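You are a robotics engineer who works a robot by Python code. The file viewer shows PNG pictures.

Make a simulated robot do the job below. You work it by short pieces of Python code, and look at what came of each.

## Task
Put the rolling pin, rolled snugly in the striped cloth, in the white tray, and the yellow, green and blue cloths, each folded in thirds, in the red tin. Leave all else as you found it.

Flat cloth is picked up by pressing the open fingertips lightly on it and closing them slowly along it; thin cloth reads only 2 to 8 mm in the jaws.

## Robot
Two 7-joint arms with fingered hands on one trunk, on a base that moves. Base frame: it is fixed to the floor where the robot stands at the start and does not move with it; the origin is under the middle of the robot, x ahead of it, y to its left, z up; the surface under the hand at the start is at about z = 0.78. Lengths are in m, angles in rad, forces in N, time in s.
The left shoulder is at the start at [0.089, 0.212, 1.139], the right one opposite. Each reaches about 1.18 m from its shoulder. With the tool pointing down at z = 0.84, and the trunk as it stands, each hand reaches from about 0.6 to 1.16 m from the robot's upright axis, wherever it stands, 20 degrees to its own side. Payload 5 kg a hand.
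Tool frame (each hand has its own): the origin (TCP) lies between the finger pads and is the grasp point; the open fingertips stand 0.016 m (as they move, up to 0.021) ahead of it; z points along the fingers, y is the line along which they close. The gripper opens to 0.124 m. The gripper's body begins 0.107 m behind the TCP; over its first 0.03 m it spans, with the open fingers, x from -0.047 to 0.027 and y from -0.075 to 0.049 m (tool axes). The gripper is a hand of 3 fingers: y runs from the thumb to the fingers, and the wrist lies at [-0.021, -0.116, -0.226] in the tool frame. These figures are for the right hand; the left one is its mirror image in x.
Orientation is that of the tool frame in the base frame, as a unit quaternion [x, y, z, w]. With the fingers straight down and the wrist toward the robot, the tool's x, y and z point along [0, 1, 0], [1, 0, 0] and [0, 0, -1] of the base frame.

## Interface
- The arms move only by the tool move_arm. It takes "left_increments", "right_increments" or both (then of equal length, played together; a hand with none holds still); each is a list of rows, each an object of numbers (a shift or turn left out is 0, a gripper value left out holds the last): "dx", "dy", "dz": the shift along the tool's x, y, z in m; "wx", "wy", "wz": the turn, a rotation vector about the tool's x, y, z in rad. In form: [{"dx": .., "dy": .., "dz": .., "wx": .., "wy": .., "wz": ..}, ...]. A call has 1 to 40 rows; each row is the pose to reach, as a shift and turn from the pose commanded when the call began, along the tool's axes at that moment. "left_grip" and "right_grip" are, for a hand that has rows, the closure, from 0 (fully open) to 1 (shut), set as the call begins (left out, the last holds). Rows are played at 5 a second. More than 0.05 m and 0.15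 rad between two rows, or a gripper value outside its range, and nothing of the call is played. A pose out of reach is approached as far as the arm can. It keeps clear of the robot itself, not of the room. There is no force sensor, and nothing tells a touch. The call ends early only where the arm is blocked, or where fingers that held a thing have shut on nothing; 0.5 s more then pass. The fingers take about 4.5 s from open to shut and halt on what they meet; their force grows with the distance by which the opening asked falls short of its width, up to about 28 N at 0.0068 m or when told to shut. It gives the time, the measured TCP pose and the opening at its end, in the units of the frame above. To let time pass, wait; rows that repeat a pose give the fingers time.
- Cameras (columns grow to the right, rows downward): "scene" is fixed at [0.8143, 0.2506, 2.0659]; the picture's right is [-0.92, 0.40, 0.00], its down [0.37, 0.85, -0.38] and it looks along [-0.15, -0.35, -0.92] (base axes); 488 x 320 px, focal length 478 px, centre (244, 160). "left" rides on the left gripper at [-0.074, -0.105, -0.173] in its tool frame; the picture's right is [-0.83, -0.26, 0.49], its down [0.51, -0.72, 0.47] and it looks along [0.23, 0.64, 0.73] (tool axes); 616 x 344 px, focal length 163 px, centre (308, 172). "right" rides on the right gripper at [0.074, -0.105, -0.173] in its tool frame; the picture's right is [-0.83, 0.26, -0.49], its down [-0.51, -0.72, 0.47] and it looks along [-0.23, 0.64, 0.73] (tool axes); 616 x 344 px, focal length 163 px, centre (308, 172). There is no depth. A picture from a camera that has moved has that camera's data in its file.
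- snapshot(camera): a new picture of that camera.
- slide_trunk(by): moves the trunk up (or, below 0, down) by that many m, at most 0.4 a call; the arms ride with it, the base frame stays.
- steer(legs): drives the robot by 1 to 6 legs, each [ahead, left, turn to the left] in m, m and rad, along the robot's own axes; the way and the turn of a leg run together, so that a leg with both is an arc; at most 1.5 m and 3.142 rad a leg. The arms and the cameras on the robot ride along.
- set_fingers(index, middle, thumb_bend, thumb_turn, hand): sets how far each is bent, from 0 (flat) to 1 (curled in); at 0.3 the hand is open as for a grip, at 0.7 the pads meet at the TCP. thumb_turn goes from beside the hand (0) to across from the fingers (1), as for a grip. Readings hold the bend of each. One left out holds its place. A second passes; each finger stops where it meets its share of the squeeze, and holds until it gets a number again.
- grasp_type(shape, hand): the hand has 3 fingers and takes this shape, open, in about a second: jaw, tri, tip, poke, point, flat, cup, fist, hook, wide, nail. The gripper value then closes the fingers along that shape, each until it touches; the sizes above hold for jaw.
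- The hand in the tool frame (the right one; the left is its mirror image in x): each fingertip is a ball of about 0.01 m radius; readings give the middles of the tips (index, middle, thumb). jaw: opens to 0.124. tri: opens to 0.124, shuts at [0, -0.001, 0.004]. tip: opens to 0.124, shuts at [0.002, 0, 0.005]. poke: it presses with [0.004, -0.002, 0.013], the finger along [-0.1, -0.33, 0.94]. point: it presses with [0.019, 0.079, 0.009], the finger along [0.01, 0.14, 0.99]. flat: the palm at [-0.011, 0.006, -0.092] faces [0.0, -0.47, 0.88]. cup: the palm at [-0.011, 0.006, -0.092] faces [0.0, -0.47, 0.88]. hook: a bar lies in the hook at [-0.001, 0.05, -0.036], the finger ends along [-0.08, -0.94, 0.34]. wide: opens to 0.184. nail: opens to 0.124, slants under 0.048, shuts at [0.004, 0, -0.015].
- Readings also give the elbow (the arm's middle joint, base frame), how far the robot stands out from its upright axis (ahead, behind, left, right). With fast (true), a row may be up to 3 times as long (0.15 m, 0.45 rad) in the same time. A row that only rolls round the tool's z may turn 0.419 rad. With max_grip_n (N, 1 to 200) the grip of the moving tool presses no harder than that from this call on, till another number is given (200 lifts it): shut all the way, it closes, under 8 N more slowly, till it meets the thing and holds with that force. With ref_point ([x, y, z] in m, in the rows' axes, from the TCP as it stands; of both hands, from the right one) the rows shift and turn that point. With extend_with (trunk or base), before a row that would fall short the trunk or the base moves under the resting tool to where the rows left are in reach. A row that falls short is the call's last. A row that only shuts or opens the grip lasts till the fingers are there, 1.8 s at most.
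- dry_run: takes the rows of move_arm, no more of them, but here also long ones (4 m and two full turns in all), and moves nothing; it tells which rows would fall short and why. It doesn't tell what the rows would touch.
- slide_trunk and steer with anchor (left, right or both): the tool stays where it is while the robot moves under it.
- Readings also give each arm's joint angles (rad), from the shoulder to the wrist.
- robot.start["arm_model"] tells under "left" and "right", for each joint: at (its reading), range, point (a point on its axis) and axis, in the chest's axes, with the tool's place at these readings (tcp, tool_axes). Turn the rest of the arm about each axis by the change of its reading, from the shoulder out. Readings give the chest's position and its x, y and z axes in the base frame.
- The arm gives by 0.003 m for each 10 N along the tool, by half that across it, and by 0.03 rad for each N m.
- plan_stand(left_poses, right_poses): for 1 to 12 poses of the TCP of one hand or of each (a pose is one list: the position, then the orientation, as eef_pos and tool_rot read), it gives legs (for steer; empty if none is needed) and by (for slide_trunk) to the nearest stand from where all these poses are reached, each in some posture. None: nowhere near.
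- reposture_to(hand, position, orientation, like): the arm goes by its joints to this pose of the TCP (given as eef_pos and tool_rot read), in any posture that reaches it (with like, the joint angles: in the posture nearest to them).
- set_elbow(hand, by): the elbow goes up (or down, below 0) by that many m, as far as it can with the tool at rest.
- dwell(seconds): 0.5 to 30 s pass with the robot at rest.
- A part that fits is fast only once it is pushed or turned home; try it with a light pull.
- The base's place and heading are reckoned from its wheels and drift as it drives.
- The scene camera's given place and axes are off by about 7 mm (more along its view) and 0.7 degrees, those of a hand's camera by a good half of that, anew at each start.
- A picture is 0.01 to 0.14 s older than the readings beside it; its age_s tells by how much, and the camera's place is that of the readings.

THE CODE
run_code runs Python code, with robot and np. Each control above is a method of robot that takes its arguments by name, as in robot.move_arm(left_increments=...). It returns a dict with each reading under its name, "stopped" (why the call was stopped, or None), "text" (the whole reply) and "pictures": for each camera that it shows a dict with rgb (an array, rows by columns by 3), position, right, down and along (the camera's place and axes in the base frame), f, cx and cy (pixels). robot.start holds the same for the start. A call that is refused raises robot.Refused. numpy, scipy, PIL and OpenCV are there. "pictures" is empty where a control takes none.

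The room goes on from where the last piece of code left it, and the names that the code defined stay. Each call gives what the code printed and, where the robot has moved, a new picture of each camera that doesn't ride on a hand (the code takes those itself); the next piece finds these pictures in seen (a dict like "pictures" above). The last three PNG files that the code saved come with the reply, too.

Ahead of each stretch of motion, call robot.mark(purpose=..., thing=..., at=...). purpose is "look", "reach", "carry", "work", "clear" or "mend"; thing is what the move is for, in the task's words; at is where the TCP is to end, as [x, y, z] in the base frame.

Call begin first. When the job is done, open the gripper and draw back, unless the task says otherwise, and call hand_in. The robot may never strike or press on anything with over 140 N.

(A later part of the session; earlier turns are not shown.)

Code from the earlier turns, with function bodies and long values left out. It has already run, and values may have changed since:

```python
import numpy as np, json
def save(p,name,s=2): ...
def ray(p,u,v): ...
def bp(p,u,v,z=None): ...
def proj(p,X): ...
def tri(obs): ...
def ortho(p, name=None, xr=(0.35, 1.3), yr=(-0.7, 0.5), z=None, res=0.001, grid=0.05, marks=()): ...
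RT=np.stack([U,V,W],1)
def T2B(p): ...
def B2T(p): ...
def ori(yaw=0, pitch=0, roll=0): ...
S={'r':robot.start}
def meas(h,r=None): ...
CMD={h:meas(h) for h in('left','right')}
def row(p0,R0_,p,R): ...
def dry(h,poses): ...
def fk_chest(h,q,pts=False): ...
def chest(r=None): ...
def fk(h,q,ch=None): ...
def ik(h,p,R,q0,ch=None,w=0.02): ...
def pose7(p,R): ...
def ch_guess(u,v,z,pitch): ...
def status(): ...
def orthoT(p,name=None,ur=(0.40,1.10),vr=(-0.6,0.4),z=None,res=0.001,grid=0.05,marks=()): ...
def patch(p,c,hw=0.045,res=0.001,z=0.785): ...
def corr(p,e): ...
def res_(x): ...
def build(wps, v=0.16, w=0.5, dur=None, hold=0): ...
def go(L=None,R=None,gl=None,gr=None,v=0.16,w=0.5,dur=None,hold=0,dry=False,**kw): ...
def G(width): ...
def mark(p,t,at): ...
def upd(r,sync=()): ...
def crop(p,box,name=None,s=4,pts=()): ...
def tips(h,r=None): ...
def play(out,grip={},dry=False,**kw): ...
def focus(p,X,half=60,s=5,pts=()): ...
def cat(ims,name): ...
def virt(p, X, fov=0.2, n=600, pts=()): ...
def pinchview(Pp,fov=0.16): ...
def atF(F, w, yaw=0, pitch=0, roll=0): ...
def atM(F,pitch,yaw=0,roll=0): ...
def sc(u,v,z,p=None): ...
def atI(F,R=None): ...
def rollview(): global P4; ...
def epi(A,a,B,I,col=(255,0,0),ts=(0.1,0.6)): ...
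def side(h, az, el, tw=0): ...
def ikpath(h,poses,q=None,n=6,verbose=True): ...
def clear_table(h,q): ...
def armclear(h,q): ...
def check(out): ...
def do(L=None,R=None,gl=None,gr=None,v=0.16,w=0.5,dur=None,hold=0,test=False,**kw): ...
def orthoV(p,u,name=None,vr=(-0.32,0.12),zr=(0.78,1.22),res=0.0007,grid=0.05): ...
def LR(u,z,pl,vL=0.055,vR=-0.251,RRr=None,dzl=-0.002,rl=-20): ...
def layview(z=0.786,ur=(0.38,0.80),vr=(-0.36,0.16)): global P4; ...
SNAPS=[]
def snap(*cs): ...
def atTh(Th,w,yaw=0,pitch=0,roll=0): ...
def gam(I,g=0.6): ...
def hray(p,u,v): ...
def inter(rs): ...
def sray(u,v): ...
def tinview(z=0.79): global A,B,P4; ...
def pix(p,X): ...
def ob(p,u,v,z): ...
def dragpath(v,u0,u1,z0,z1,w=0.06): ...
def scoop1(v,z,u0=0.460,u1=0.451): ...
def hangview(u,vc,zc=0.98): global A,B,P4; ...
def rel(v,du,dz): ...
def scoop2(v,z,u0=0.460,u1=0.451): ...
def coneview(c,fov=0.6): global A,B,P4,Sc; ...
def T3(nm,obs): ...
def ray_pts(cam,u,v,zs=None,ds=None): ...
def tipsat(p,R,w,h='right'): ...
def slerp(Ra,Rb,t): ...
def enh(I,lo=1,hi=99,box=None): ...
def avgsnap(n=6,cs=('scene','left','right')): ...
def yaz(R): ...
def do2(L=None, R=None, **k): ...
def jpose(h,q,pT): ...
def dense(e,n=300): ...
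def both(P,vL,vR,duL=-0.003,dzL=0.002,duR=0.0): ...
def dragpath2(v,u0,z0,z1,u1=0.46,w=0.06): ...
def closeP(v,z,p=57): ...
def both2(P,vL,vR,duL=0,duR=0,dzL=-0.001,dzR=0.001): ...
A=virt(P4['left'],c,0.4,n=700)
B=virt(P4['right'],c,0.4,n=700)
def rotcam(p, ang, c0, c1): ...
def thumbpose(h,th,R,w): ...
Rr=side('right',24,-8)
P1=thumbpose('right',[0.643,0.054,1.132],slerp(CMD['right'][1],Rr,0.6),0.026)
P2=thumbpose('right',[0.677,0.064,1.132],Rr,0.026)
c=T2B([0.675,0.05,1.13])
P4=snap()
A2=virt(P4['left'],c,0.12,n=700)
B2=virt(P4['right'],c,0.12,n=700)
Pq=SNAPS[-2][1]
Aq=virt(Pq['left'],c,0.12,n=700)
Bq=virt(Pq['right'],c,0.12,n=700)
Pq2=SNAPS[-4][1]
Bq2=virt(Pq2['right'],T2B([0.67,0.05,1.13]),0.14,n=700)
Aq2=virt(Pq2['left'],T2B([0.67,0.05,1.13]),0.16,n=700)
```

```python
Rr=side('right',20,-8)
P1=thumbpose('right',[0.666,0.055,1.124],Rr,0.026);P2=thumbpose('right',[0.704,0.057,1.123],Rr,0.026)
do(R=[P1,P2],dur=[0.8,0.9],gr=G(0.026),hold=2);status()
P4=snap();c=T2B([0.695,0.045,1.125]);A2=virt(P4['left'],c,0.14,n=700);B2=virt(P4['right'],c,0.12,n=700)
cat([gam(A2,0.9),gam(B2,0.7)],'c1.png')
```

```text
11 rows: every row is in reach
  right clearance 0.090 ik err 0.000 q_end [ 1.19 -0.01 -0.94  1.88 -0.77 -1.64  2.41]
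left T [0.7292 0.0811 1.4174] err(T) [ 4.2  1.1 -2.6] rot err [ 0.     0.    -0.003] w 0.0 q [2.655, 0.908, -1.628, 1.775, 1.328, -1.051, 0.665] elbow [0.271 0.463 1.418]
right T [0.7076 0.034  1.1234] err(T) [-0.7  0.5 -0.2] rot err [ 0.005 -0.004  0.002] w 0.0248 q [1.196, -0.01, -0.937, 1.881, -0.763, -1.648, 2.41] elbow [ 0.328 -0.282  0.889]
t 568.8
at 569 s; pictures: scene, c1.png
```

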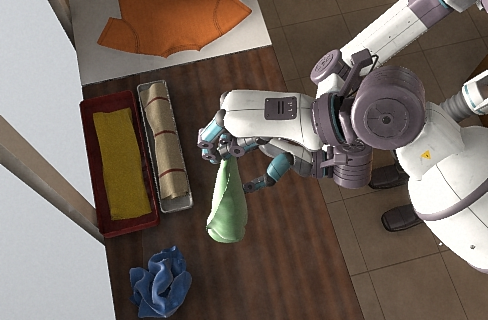

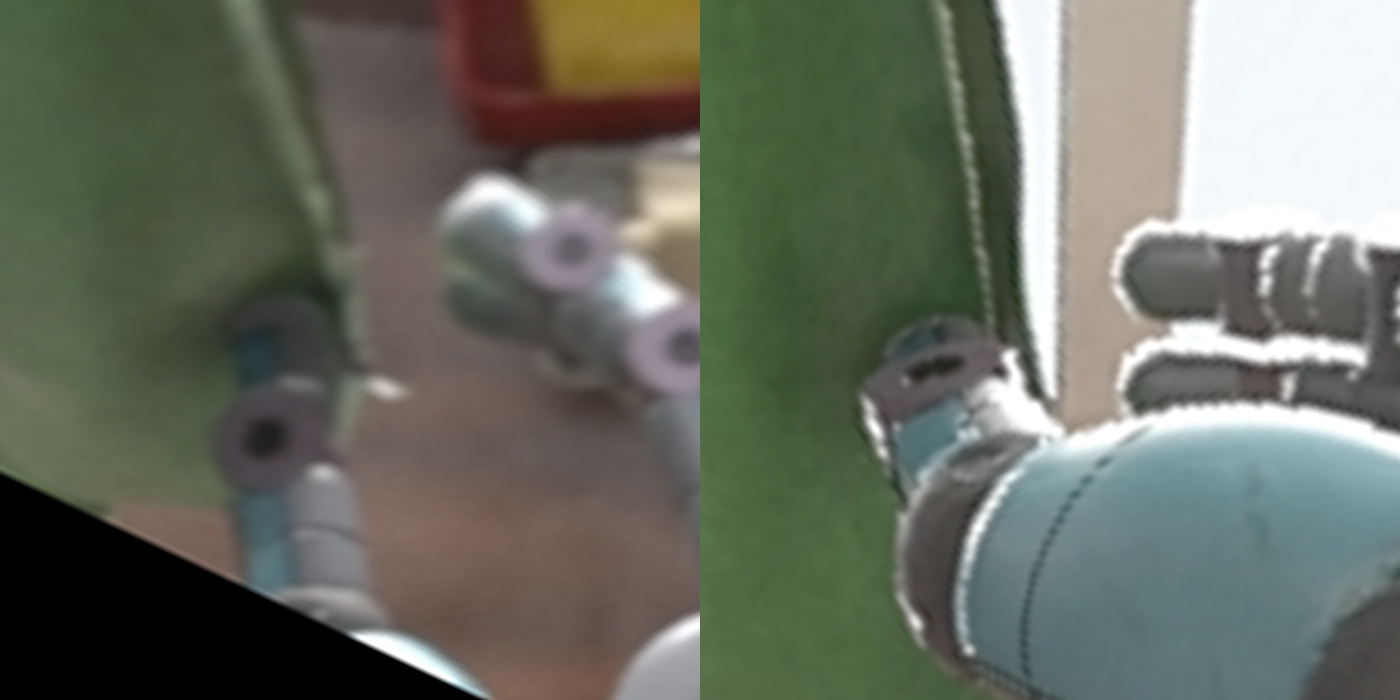

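```python
o,d=ray(A2.cam,408,390);o=B2T(o);d=RT.T@d;print('tip',np.round(o+d*(1.107-o[2])/d[2],3))
P1=thumbpose('right',[0.716,0.053,1.122],Rr,0.026);P2=thumbpose('right',[0.716,0.018,1.122],Rr,0.026)
do(R=[P1,P2],dur=[0.5,0.8],hold=2);status()
P4=snap();c=T2B([0.71,0.02,1.125]);A2=virt(P4['left'],c,0.14,n=700);B2=virt(P4['right'],c,0.12,n=700)
cat([gam(A2,0.9),gam(B2,0.7)],'c1.png')
```

```text
tip [0.692 0.033 1.107]
9 rows: every row is in reach
  right clearance 0.089 ik err 0.000 q_end [ 1.19  0.05 -0.9   1.92 -0.73 -1.62  2.41]
left T [0.7292 0.0813 1.4175] err(T) [ 4.2  1.3 -2.5] rot err [ 0.     0.    -0.003] w 0.0 q [2.655, 0.908, -1.628, 1.777, 1.328, -1.051, 0.665] elbow [0.271 0.463 1.418]
right T [ 0.7195 -0.0045  1.1221] err(T) [-0.9  0.9 -0.5] rot err [ 0.005 -0.004  0.002] w 0.0248 q [1.183, 0.052, -0.895, 1.92, -0.723, -1.613, 2.4] elbow [ 0.325 -0.312  0.885]
t 571.5
at 572 s; pictures: scene, c1.png
```

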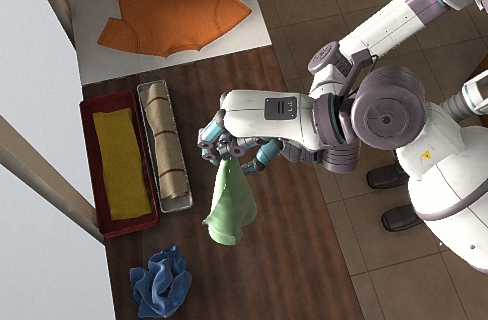

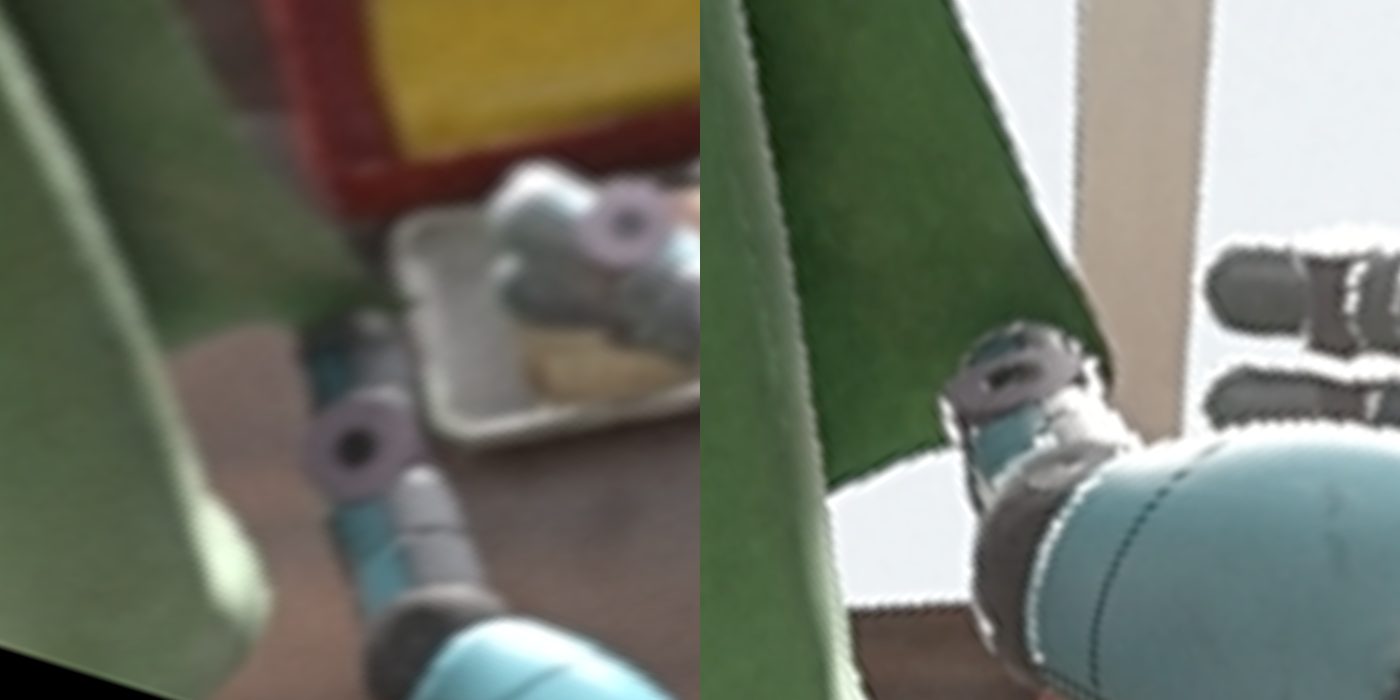

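```python
Rr2=side('right',28,-8)
P1=thumbpose('right',[0.718,0.019,1.122],slerp(Rr,Rr2,0.7),0.012);P2=thumbpose('right',[0.719,0.019,1.122],Rr2,0.0)
do(R=[P1,P2],dur=[0.6,0.5],gr=1,max_grip_n=25,hold=3);status()
P4=snap();A2=virt(P4['left'],c,0.1,n=700);B2=virt(P4['right'],c,0.1,n=700)
cat([gam(A2,0.8),gam(B2,0.7)],'c1.png');print(np.linalg.norm(meas('left')[0]-meas('right')[0]),S['r']['right_fingertips'])
```

```text
9 rows: every row is in reach
  right clearance 0.090 ik err 0.000 q_end [ 1.18  0.1  -0.89  1.96 -0.62 -1.51  2.39]
left T [0.7292 0.0812 1.4175] err(T) [ 4.2  1.2 -2.5] rot err [ 0.     0.    -0.003] w 0.0 q [2.656, 0.908, -1.628, 1.775, 1.328, -1.051, 0.663] elbow [0.271 0.463 1.418]
right T [0.7203 0.0086 1.1223] err(T) [-0.2  0.8 -0.3] rot err [-0.    -0.004  0.001] w 0.0 q [1.183, 0.096, -0.888, 1.955, -0.614, -1.51, 2.386] elbow [ 0.325 -0.334  0.885]
t 575.5
0.3041237248226451 [[0.0097, 0.0038, 0.0049], [-0.0142, 0.0009, 0.0036], [-0.0007, -0.005, 0.0036]]
at 576 s; pictures: scene, c1.png
```

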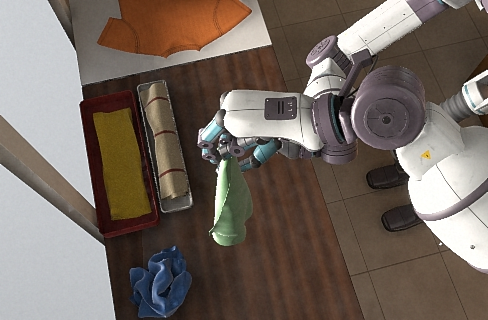

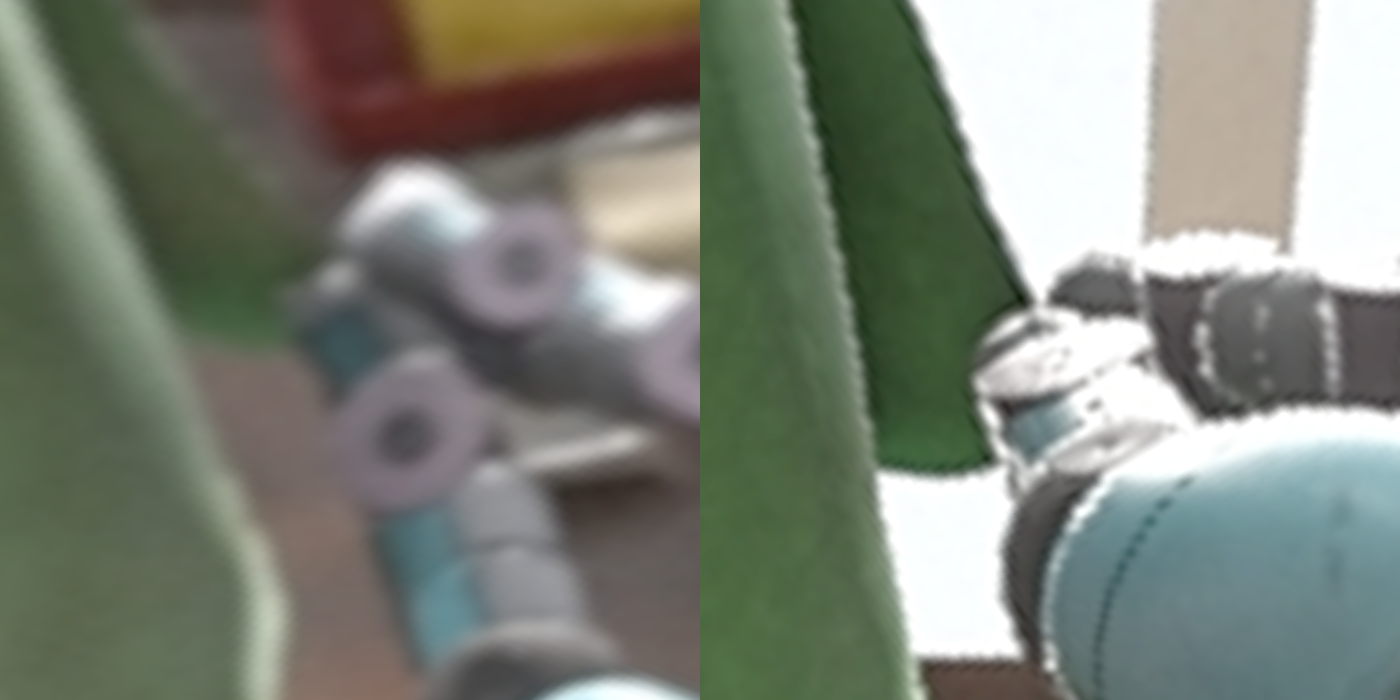

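```python
RL0=CMD['left'][1];RR0=CMD['right'][1];Rf=ori(0,6)
mark('mend','green cloth',[0.597,0.055,1.16])
do(L=[([0.715,0.08,1.40],slerp(RL0,Rf,0.15))],R=[([0.70,-0.04,1.135],slerp(RR0,Rf,0.15))],dur=[0.9],hold=1);status()
P4=snap();c=meas('right')[0];A2=virt(P4['left'],c,0.2,n=700);B2=virt(P4['right'],c,0.16,n=700)
cat([gam(A2,0.8),gam(B2,0.7)],'c1.png')
```

```text
6 rows: every row is in reach
  left clearance 0.590 ik err 0.000 q_end [ 2.66  0.91 -1.64  1.81  1.33 -1.11  0.73]
  right clearance 0.090 ik err 0.000 q_end [ 1.23  0.24 -0.84  2.11 -0.36 -1.56  2.13]
left T [0.719  0.081  1.3981] err(T) [ 4.   1.  -1.9] rot err [ 0.006 -0.007 -0.002] w 0.0 q [2.653, 0.908, -1.637, 1.801, 1.332, -1.105, 0.726] elbow [0.272 0.463 1.417]
right T [ 0.6998 -0.0389  1.1345] err(T) [-0.2  1.1 -0.5] rot err [ 0.004 -0.    -0.002] w 0.0 q [1.222, 0.236, -0.836, 2.112, -0.36, -1.553, 2.122] elbow [ 0.333 -0.401  0.904]
t 577.3
at 578 s; pictures: scene, c1.png
```

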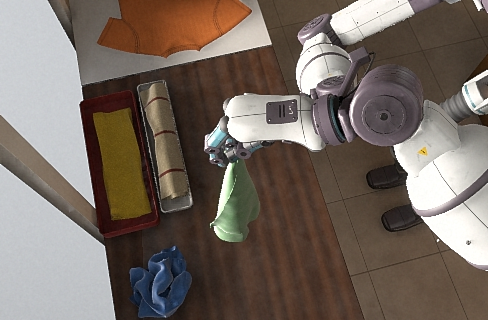

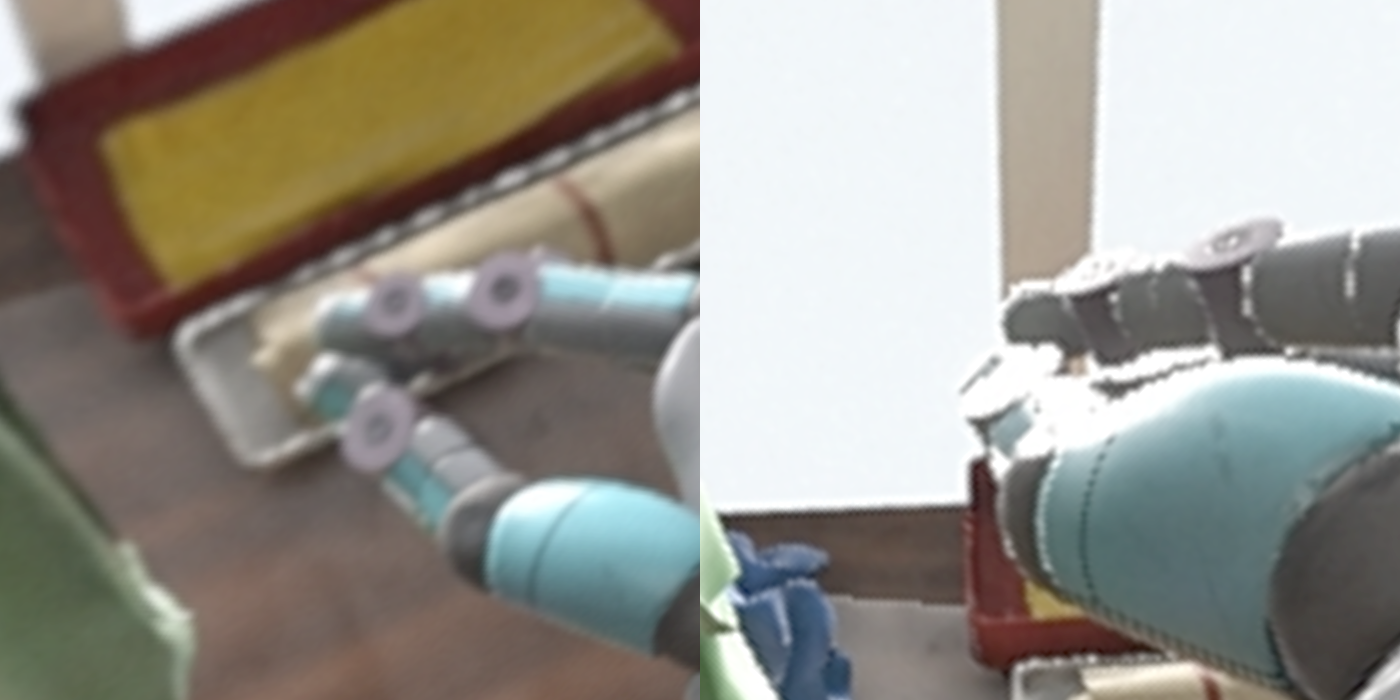

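```python
Rr=side('right',24,-8)
P1=thumbpose('right',[0.645,0.04,1.11],Rr,0.028)
do(R=[([0.655,-0.02,1.12],slerp(CMD['right'][1],Rr,0.6)),P1],dur=[0.7,0.7],gr=G(0.028),hold=2);status()
P4=snap();c=T2B([0.672,0.045,1.105]);A2=virt(P4['left'],c,0.14,n=700);B2=virt(P4['right'],c,0.12,n=700)
cat([gam(A2,0.9),gam(B2,0.7)],'c1.png')
```

```text
9 rows: every row is in reach
  right clearance 0.095 ik err 0.000 q_end [ 1.13  0.07 -0.98  2.05 -0.76 -1.67  2.39]
left T [0.7189 0.0806 1.3979] err(T) [ 3.9  0.6 -2.1] rot err [ 0.006 -0.004 -0.001] w 0.0 q [2.653, 0.908, -1.637, 1.801, 1.33, -1.105, 0.726] elbow [0.272 0.463 1.417]
right T [0.6512 0.0166 1.1108] err(T) [-0.2  0.6  0.2] rot err [-0.001 -0.     0.   ] w 0.0308 q [1.122, 0.068, -0.977, 2.053, -0.759, -1.665, 2.382] elbow [ 0.301 -0.318  0.864]
t 580.2
at 580 s; pictures: scene, c1.png
```

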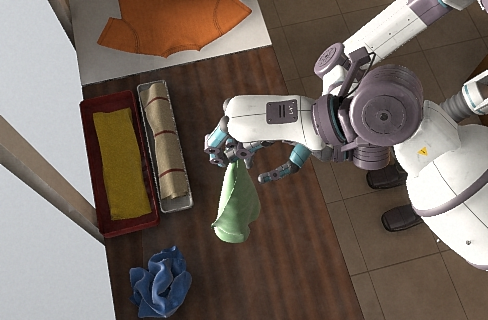

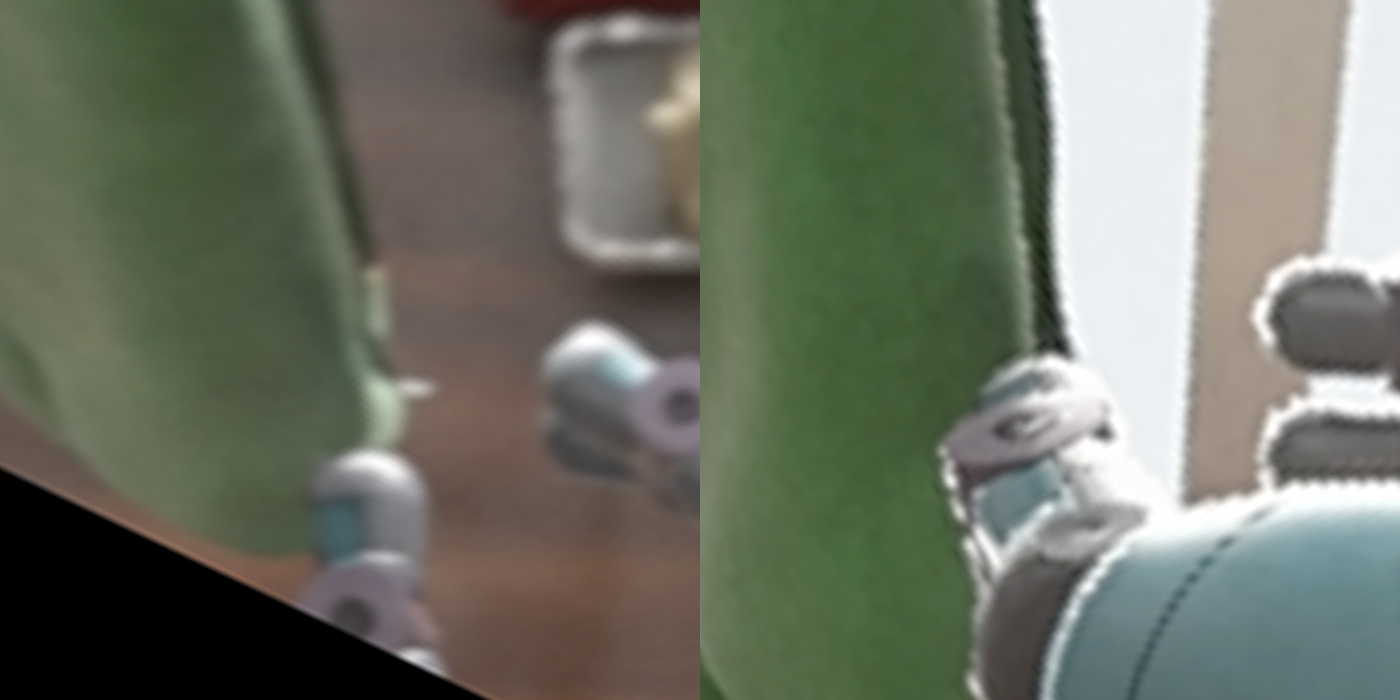

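```python
o,d=ray(A2.cam,436,388);o=B2T(o);d=RT.T@d;print('tip',np.round(o+d*(1.088-o[2])/d[2],3))
Pp=[thumbpose('right',x,Rr,0.028) for x in ([0.66,0.053,1.108],[0.695,0.055,1.107],[0.711,0.05,1.107],[0.712,0.027,1.107])]
do(R=Pp,dur=[0.5,0.7,0.45,0.6],hold=2);status()
P4=snap();c=T2B([0.70,0.025,1.108]);A2=virt(P4['left'],c,0.14,n=700);B2=virt(P4['right'],c,0.12,n=700)
cat([gam(A2,0.8),gam(B2,0.7)],'c1.png')
```

```text
tip [0.669 0.027 1.088]
14 rows: every row is in reach
  right clearance 0.090 ik err 0.000 q_end [ 1.17  0.09 -0.91  1.93 -0.69 -1.55  2.42]
left T [0.7188 0.0806 1.398 ] err(T) [ 3.8  0.6 -2. ] rot err [ 0.006 -0.007 -0.002] w 0.0 q [2.653, 0.908, -1.637, 1.801, 1.332, -1.105, 0.726] elbow [0.272 0.463 1.416]
right T [0.7174 0.0035 1.1071] err(T) [-0.9  0.5 -0.5] rot err [ 0.002 -0.001 -0.003] w 0.0308 q [1.173, 0.089, -0.916, 1.934, -0.682, -1.559, 2.424] elbow [ 0.32  -0.329  0.88 ]
t 583.1
at 584 s; pictures: scene, c1.png
```

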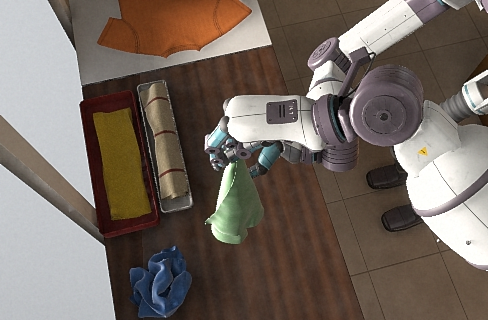

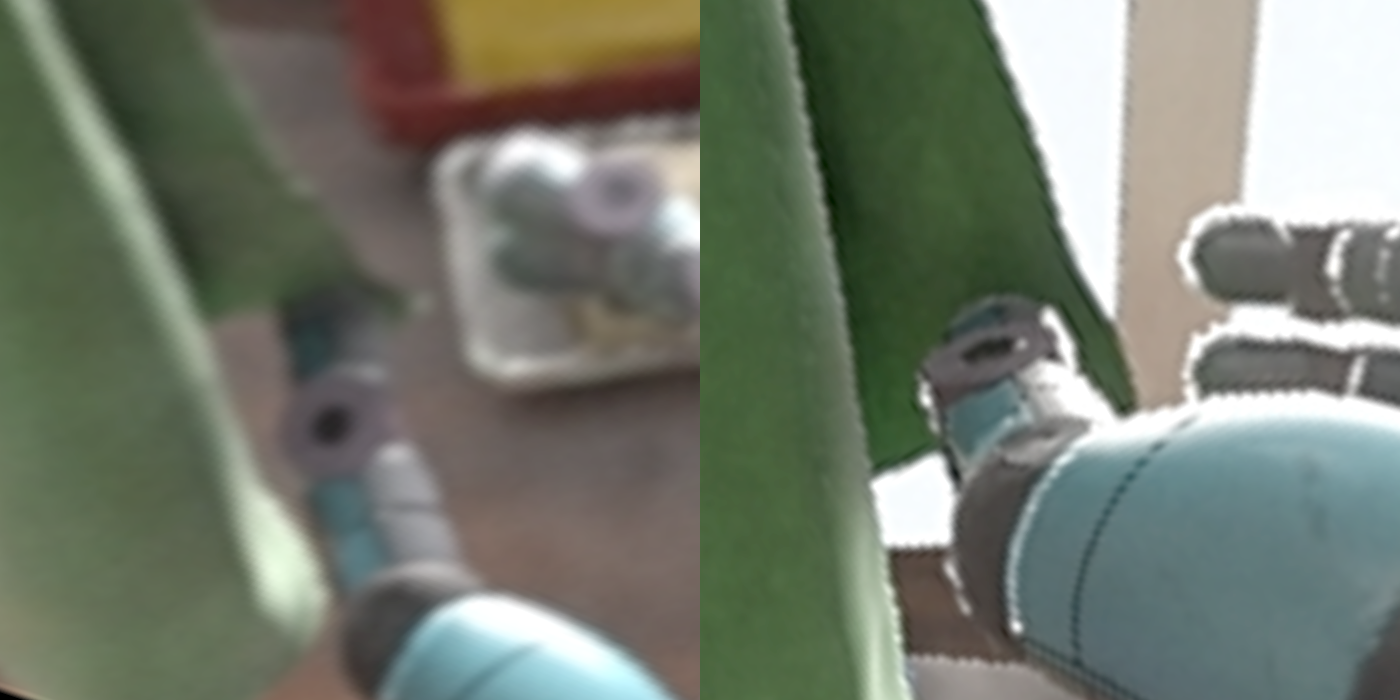

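```python
Rr=side('right',68,-8)
do(R=[thumbpose('right',[0.708,0.032,1.105],slerp(CMD['right'][1],Rr,0.5),0.028),thumbpose('right',[0.703,0.037,1.104],Rr,0.028)],dur=[0.7,0.7],hold=1);status()
P4=snap();c=T2B([0.71,0.03,1.108]);A2=virt(P4['left'],c,0.14,n=700);B2=virt(P4['right'],c,0.12,n=700)
cat([gam(A2,0.8),gam(B2,0.7)],'c1.png')
```

```text
8 rows: every row is in reach
  right clearance 0.091 ik err 0.000 q_end [ 1.29  0.45 -0.91  1.96  0.1  -0.8   2.27]
left T [0.7189 0.0807 1.3978] err(T) [ 3.9  0.7 -2.2] rot err [ 0.006 -0.007 -0.002] w 0.0 q [2.653, 0.908, -1.637, 1.801, 1.332, -1.105, 0.726] elbow [0.272 0.463 1.416]
right T [0.7237 0.0247 1.1042] err(T) [-0.5  0.5 -0.4] rot err [-0.001  0.002 -0.001] w 0.0308 q [1.274, 0.442, -0.895, 1.96, 0.094, -0.801, 2.257] elbow [ 0.33  -0.495  0.939]
t 588.0
at 588 s; pictures: scene, c1.png
```

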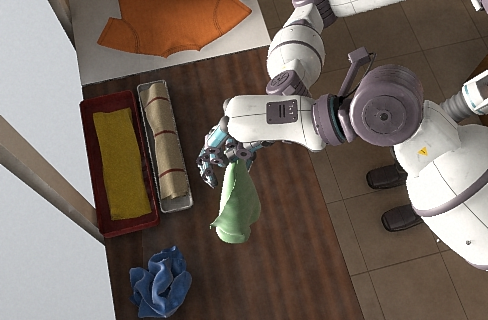

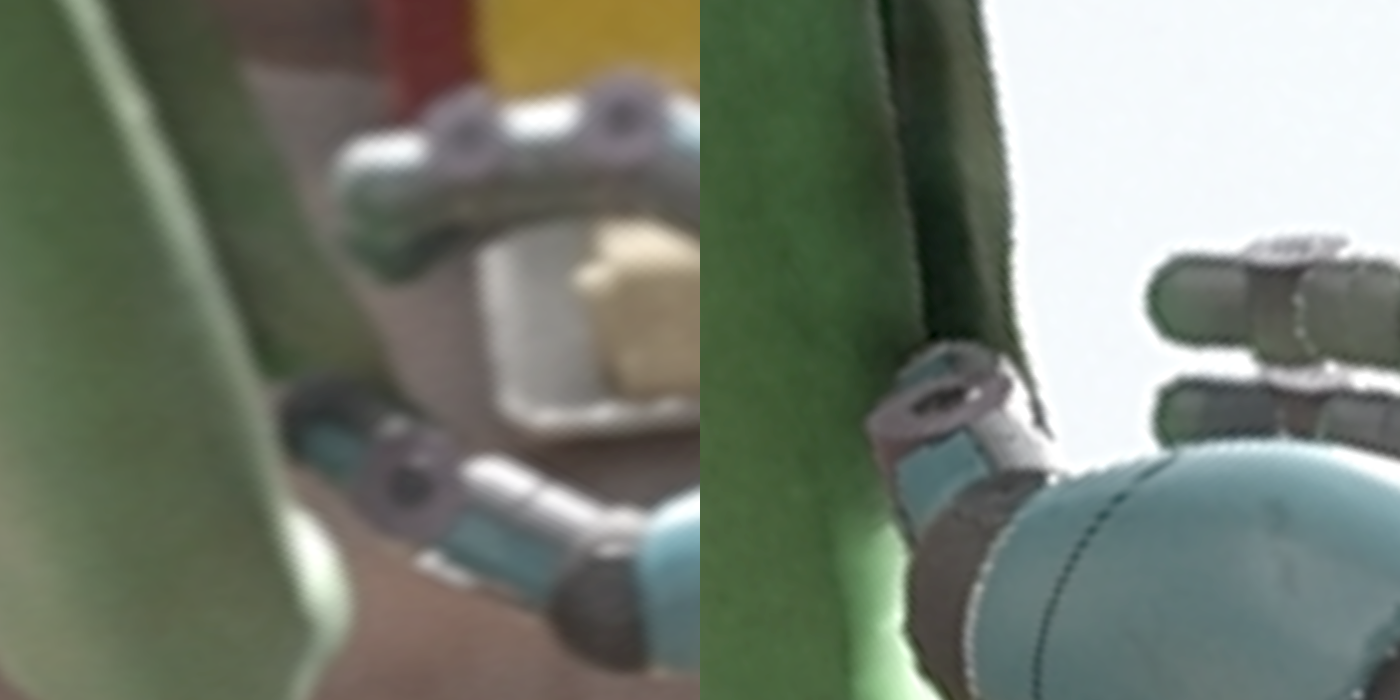

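```python
do(R=[thumbpose('right',[0.7045,0.037,1.103],Rr,0.013),thumbpose('right',[0.706,0.037,1.103],Rr,0.0)],dur=[0.6,0.5],gr=1,max_grip_n=25,hold=3);status()
P4=snap();A2=virt(P4['left'],c,0.12,n=700);B2=virt(P4['right'],c,0.12,n=700)
cat([gam(A2,0.8),gam(B2,0.7)],'c1.png');print(np.linalg.norm(meas('left')[0]-meas('right')[0]),S['r']['right_fingertips'])
```

```text
9 rows: every row is in reach
  right clearance 0.125 ik err 0.000 q_end [ 1.27  0.44 -0.9   1.98  0.08 -0.82  2.26]
left T [0.7189 0.0807 1.3977] err(T) [ 3.9  0.7 -2.3] rot err [ 0.006 -0.007 -0.002] w 0.0 q [2.655, 0.908, -1.637, 1.801, 1.332, -1.107, 0.726] elbow [0.272 0.463 1.416]
right T [0.7141 0.0305 1.1038] err(T) [-0.1  1.1  0.2] rot err [-0.001  0.002 -0.001] w 0.0 q [1.262, 0.433, -0.894, 1.979, 0.08, -0.822, 2.257] elbow [ 0.327 -0.49   0.934]
t 591.0
0.29819408109484674 [[0.008, 0.0034, 0.0058], [-0.0157, 0.0031, 0.0049], [-0.0014, -0.0099, 0.0029]]
at 592 s; pictures: scene, c1.png
```

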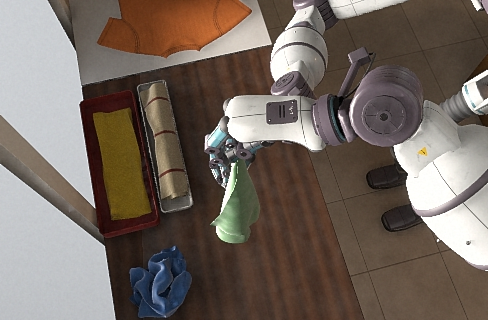

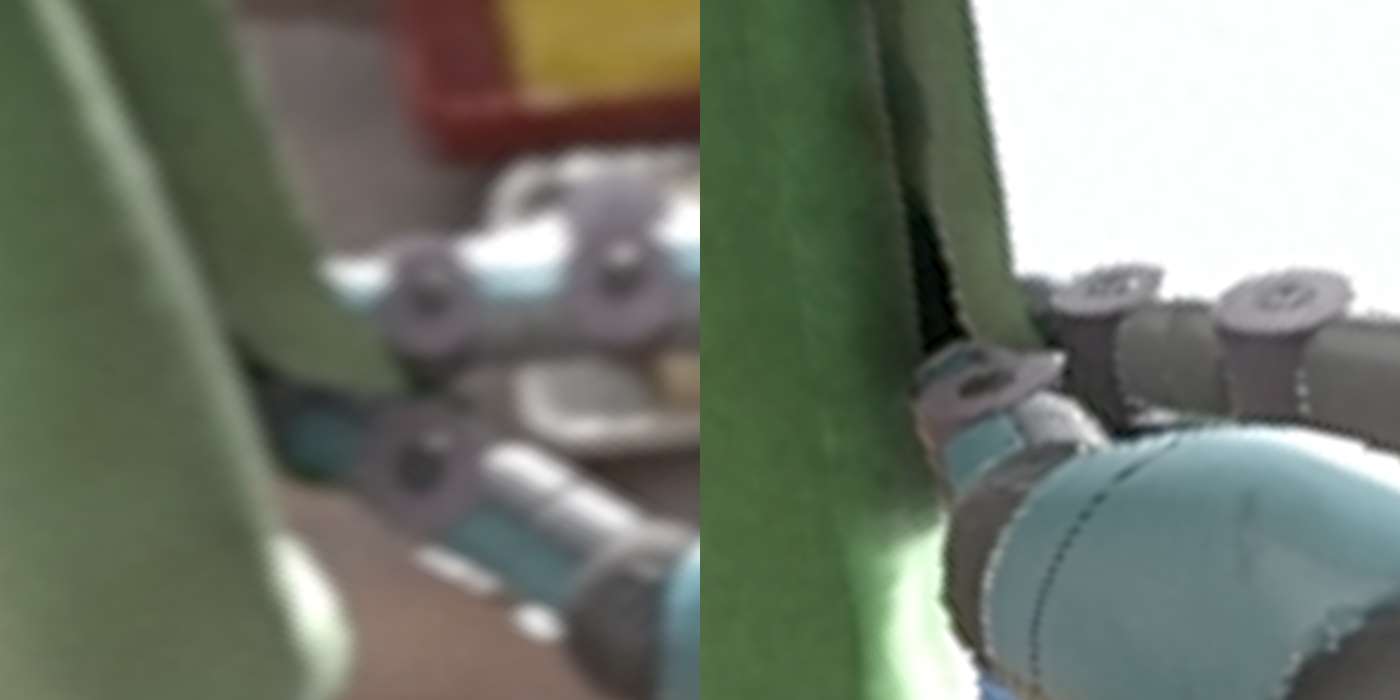

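```python
RL0=CMD['left'][1];RR0=CMD['right'][1];Rf=ori(0,6);RLf=ori(-30,14)
Lp=[([0.69,0.088,1.355],slerp(RL0,RLf,0.35)),([0.65,0.078,1.27],slerp(RL0,RLf,0.7)),([0.597,0.054,1.172],RLf)]
Rp=[([0.695,-0.075,1.118],slerp(RR0,Rf,0.35)),([0.655,-0.175,1.14],slerp(RR0,Rf,0.72)),([0.60,-0.236,1.17],Rf)]
print([round(np.linalg.norm(np.array(a[0])-b[0]),3) for a,b in zip(Lp,Rp)])
mark('mend','green cloth',Lp[-1][0])
do(L=Lp,R=Rp,dur=[1.1,1.0,1.1],hold=3);status()
hangview(0.60,-0.09,1.02)
cat([gam(virt(P4['right'],meas('left')[0]-[0,0,0.02],0.16),0.7),gam(virt(P4['left'],meas('left')[0]-[0,0,0.02],0.16),0.7)],'o1.png')
```

```text
[np.float64(0.288), np.float64(0.284), np.float64(0.29)]
19 rows: every row is in reach
  left clearance 0.489 ik err 0.000 q_end [ 2.45  1.13 -1.72  2.2   1.29 -0.91  0.73]
  right clearance 0.136 ik err 0.000 q_end [ 2.    0.85 -1.15  2.18  1.04 -1.67  1.19]
left T [0.5987 0.0526 1.1701] err(T) [ 1.7 -1.4 -1.9] rot err [ 0.    -0.006  0.001] w 0.0 q [2.459, 1.127, -1.733, 2.199, 1.293, -0.899, 0.726] elbow [0.225 0.526 1.323]
right T [ 0.5996 -0.2347  1.1697] err(T) [-0.4  1.3 -0.3] rot err [ 0.004 -0.002  0.001] w 0.0 q [2.035, 0.859, -1.189, 2.182, 1.052, -1.648, 1.199] elbow [ 0.333 -0.656  1.242]
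t 595.4
at 596 s; pictures: scene, c1.png, c2.png, o1.png
```

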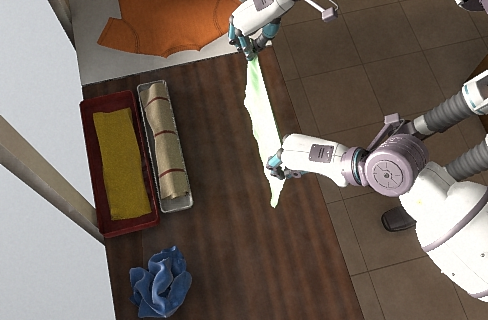

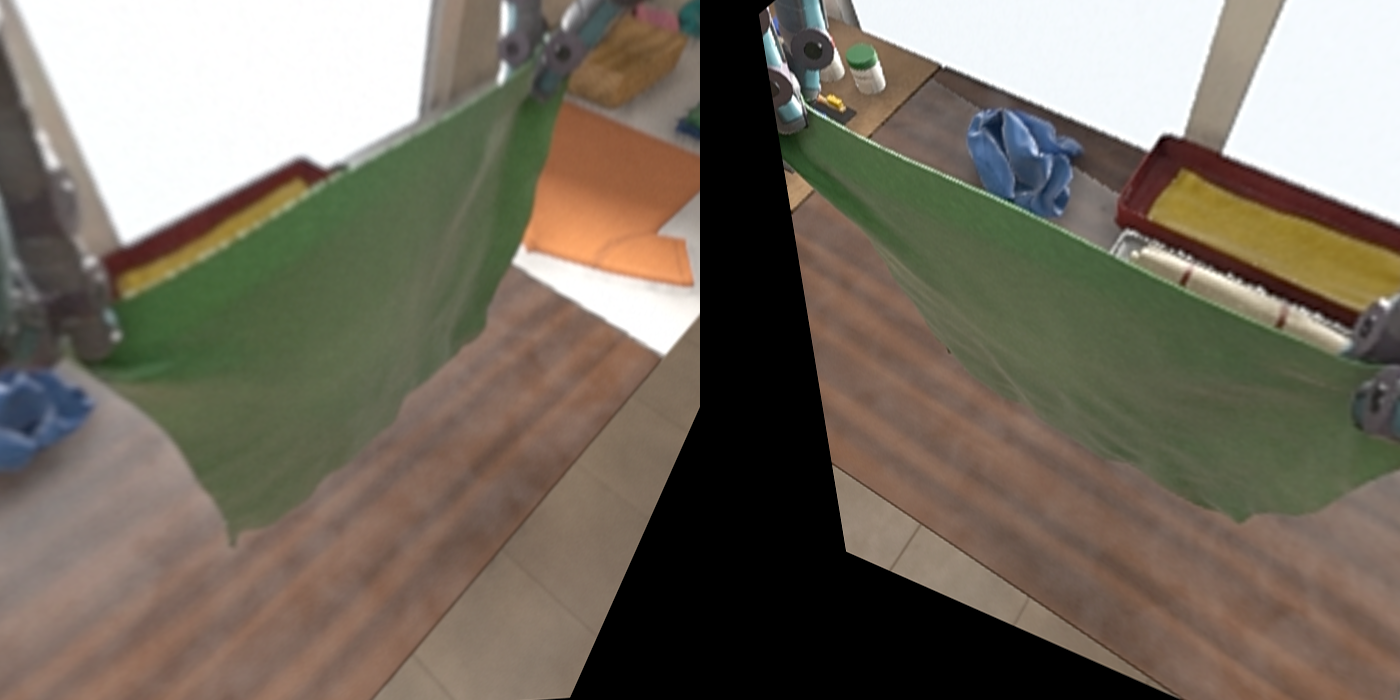

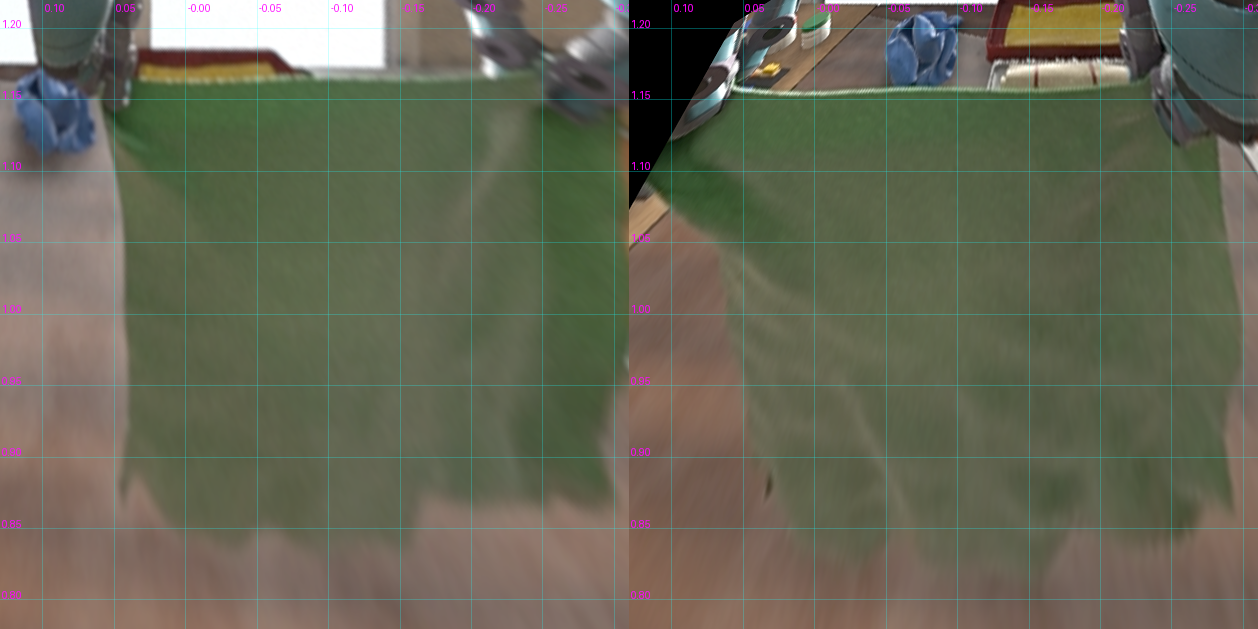

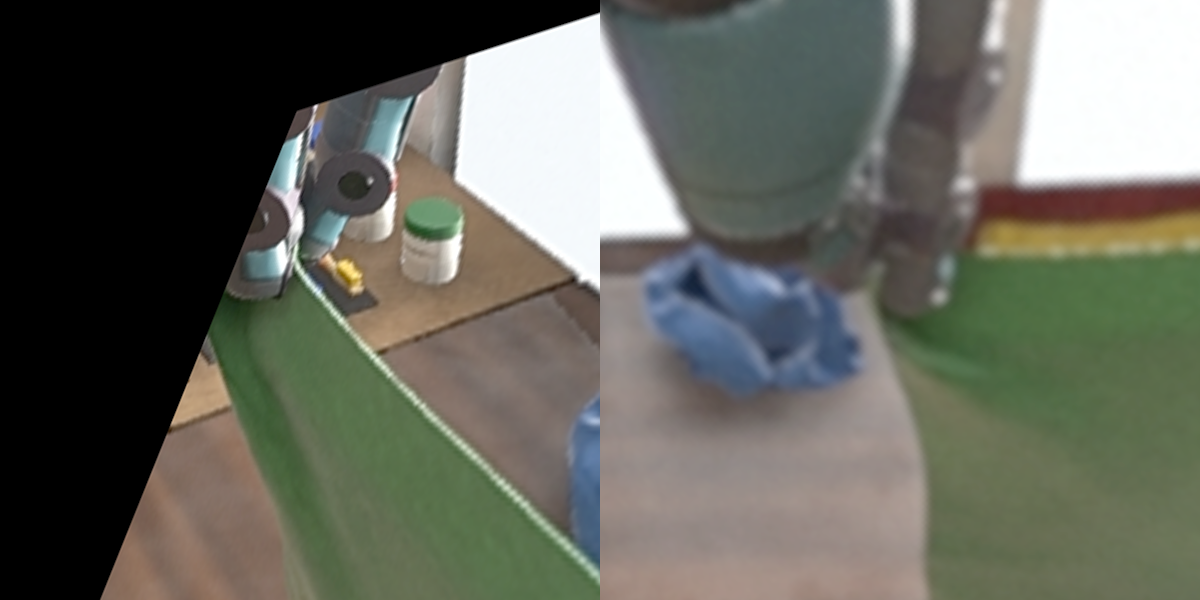

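```python
T3('BL',[(A.cam,234,548),(B.cam,248,352)])
T3('BR',[(A.cam,484,330),(B.cam,540,524)])
Sc=virt(P4['scene'],T2B([0.6,-0.09,0.95]),0.5,n=800);Sc.save('o1.png')
cat([gam(virt(P4['left'],T2B([0.6,-0.09,0.87]),0.4,n=700),0.8),gam(virt(P4['right'],T2B([0.6,-0.09,0.87]),0.4,n=700),0.8)],'c1.png')
A3=virt(P4['left'],T2B([0.6,-0.09,0.87]),0.4,n=700);B3=virt(P4['right'],T2B([0.6,-0.09,0.87]),0.4,n=700)
```

```text
BL [0.606 0.044 0.852] [0. 0.]
BR [ 0.596 -0.29   0.878] [0.0001 0.0001]
at 596 s; pictures: o1.png, c1.png
```

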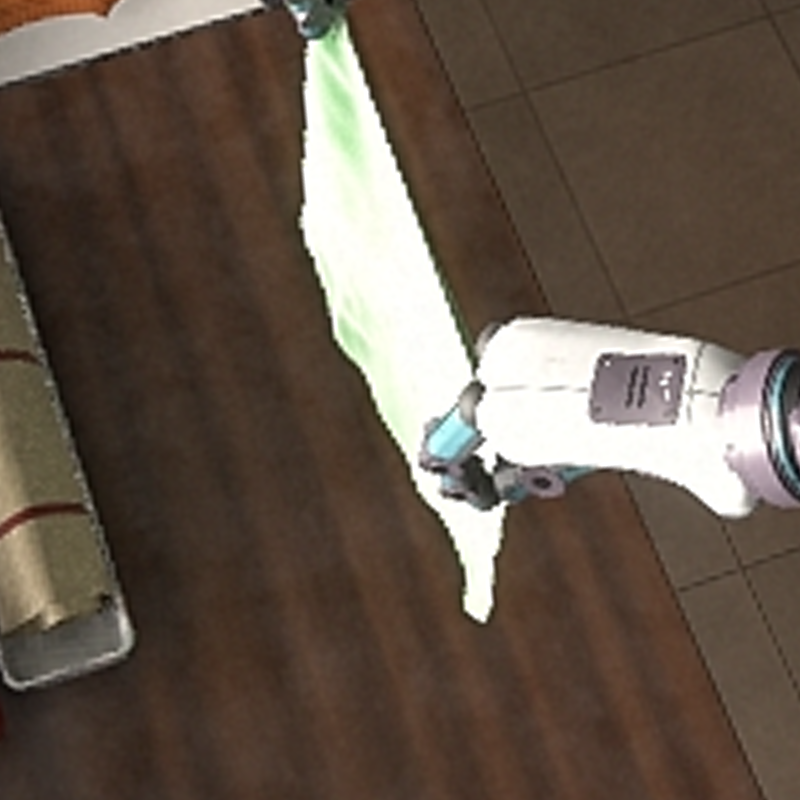

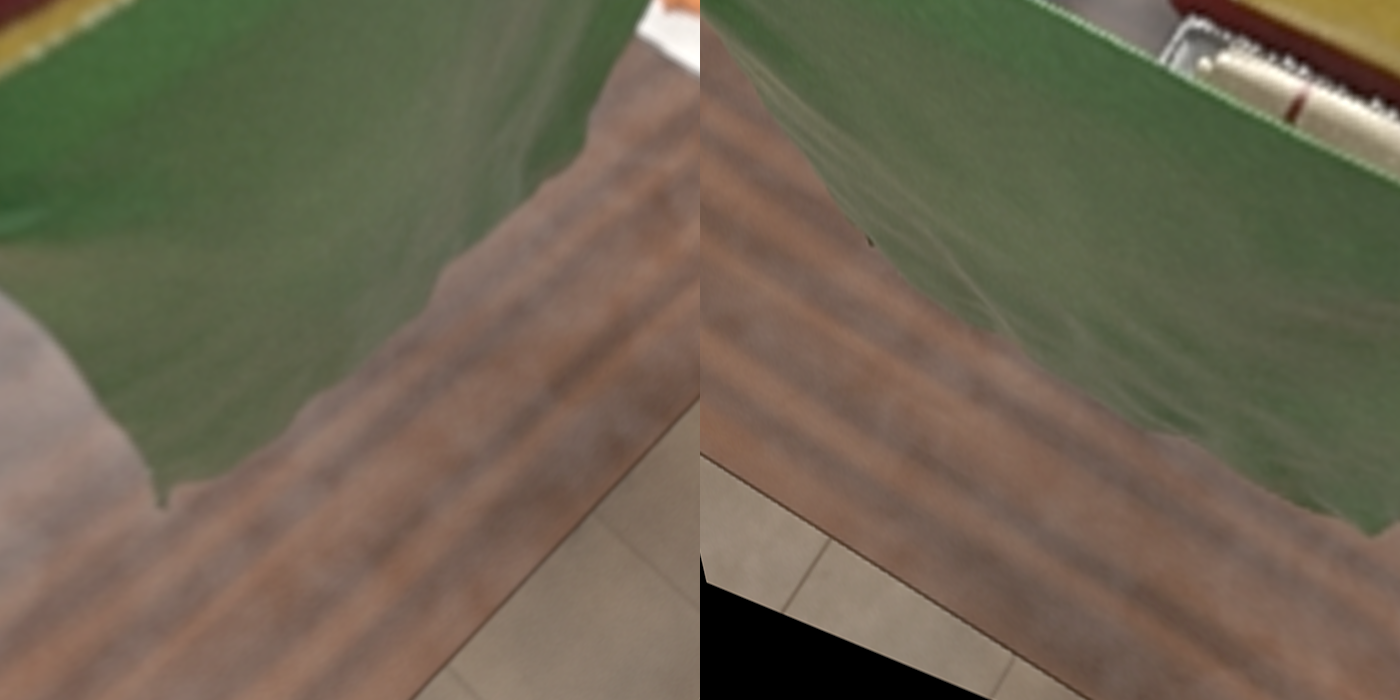

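```python
T3('BL LS',[(A3.cam,163,510),(Sc.cam,484,624)])
T3('BL RS',[(B3.cam,170,243),(Sc.cam,484,624)])
T3('BR LS',[(A3.cam,585,150),(Sc.cam,301,222)])
T3('BR RS',[(B3.cam,672,536),(Sc.cam,301,222)])
T3('BR LR',[(A3.cam,585,150),(B3.cam,672,536)])
o,d=ray(Sc.cam,301,222);o=B2T(o);d=RT.T@d;print([np.round(o+d*(z-o[2])/d[2],3) for z in (0.84,0.86,0.88)])
o,d=ray(Sc.cam,484,624);o=B2T(o);d=RT.T@d;print([np.round(o+d*(z-o[2])/d[2],3) for z in (0.84,0.86,0.88)])
```

```text
BL LS [0.594 0.046 0.888] [0.0004 0.0004]
BL RS [0.596 0.039 0.871] [0.0063 0.0063]
BR LS [ 0.601 -0.285  0.873] [0.0116 0.0116]
BR RS [ 0.605 -0.296  0.838] [0.0048 0.0048]
BR LR [ 0.594 -0.287  0.885] [0.0008 0.0008]
[array([ 0.603, -0.29 ,  0.84 ]), array([ 0.605, -0.279,  0.86 ]), array([ 0.608, -0.269,  0.88 ])]
[array([0.586, 0.034, 0.84 ]), array([0.589, 0.039, 0.86 ]), array([0.592, 0.045, 0.88 ])]
at 596 s; pictures: none, as the robot has not moved
```

```python
def oriL(p,base=ori(-30,14),p0=6): return ori(0,p)@ori(0,p0).T@base
def both3(P,vL,vR,duL=-0.003,dzL=0.002,duR=0.0):
    vL=np.broadcast_to(vL,(len(P),));vR=np.broadcast_to(vR,(len(P),))
    return dict(L=[([u+duL,a,z+dzL],oriL(p)) for (u,z,p),a in zip(P,vL)],R=[([u+duR,b,z],ori(0,p)) for (u,z,p),b in zip(P,vR)])
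vL,vR=0.064,-0.2255
P=[(0.51,1.132,-8),(0.478,1.112,-14),(0.505,1.092,-10),(0.55,1.058,-4),(0.64,0.975,3)]
mark('work','green cloth',[0.72,vL,0.897])
do(**both3(P,vL,vR),dur=[1.3,0.9,0.5,0.5,0.9]);status()
layview(0.786,(0.42,0.80),(-0.32,0.14))
```

```text
21 rows: every row is in reach
  left clearance 0.320 ik err 0.000 q_end [ 2.17  1.09 -1.85  2.11  0.96 -0.69  0.82]
  right clearance 0.313 ik err 0.000 q_end [ 1.8   0.84 -1.36  2.1   0.78 -1.43  1.24]
left T [0.6374 0.0612 0.9755] err(T) [ 0.4 -2.8 -1.5] rot err [ 0.005 -0.014  0.006] w 0.0 q [2.18, 1.086, -1.866, 2.098, 0.984, -0.67, 0.808] elbow [0.258 0.516 1.257]
right T [ 0.6387 -0.224   0.9756] err(T) [-1.3  1.5  0.6] rot err [ 0.007 -0.005 -0.003] w 0.0 q [1.799, 0.838, -1.36, 2.101, 0.784, -1.44, 1.236] elbow [ 0.333 -0.647  1.155]
t 601.0
at 601 s; pictures: scene, o1.png, o2.png, o3.png
```

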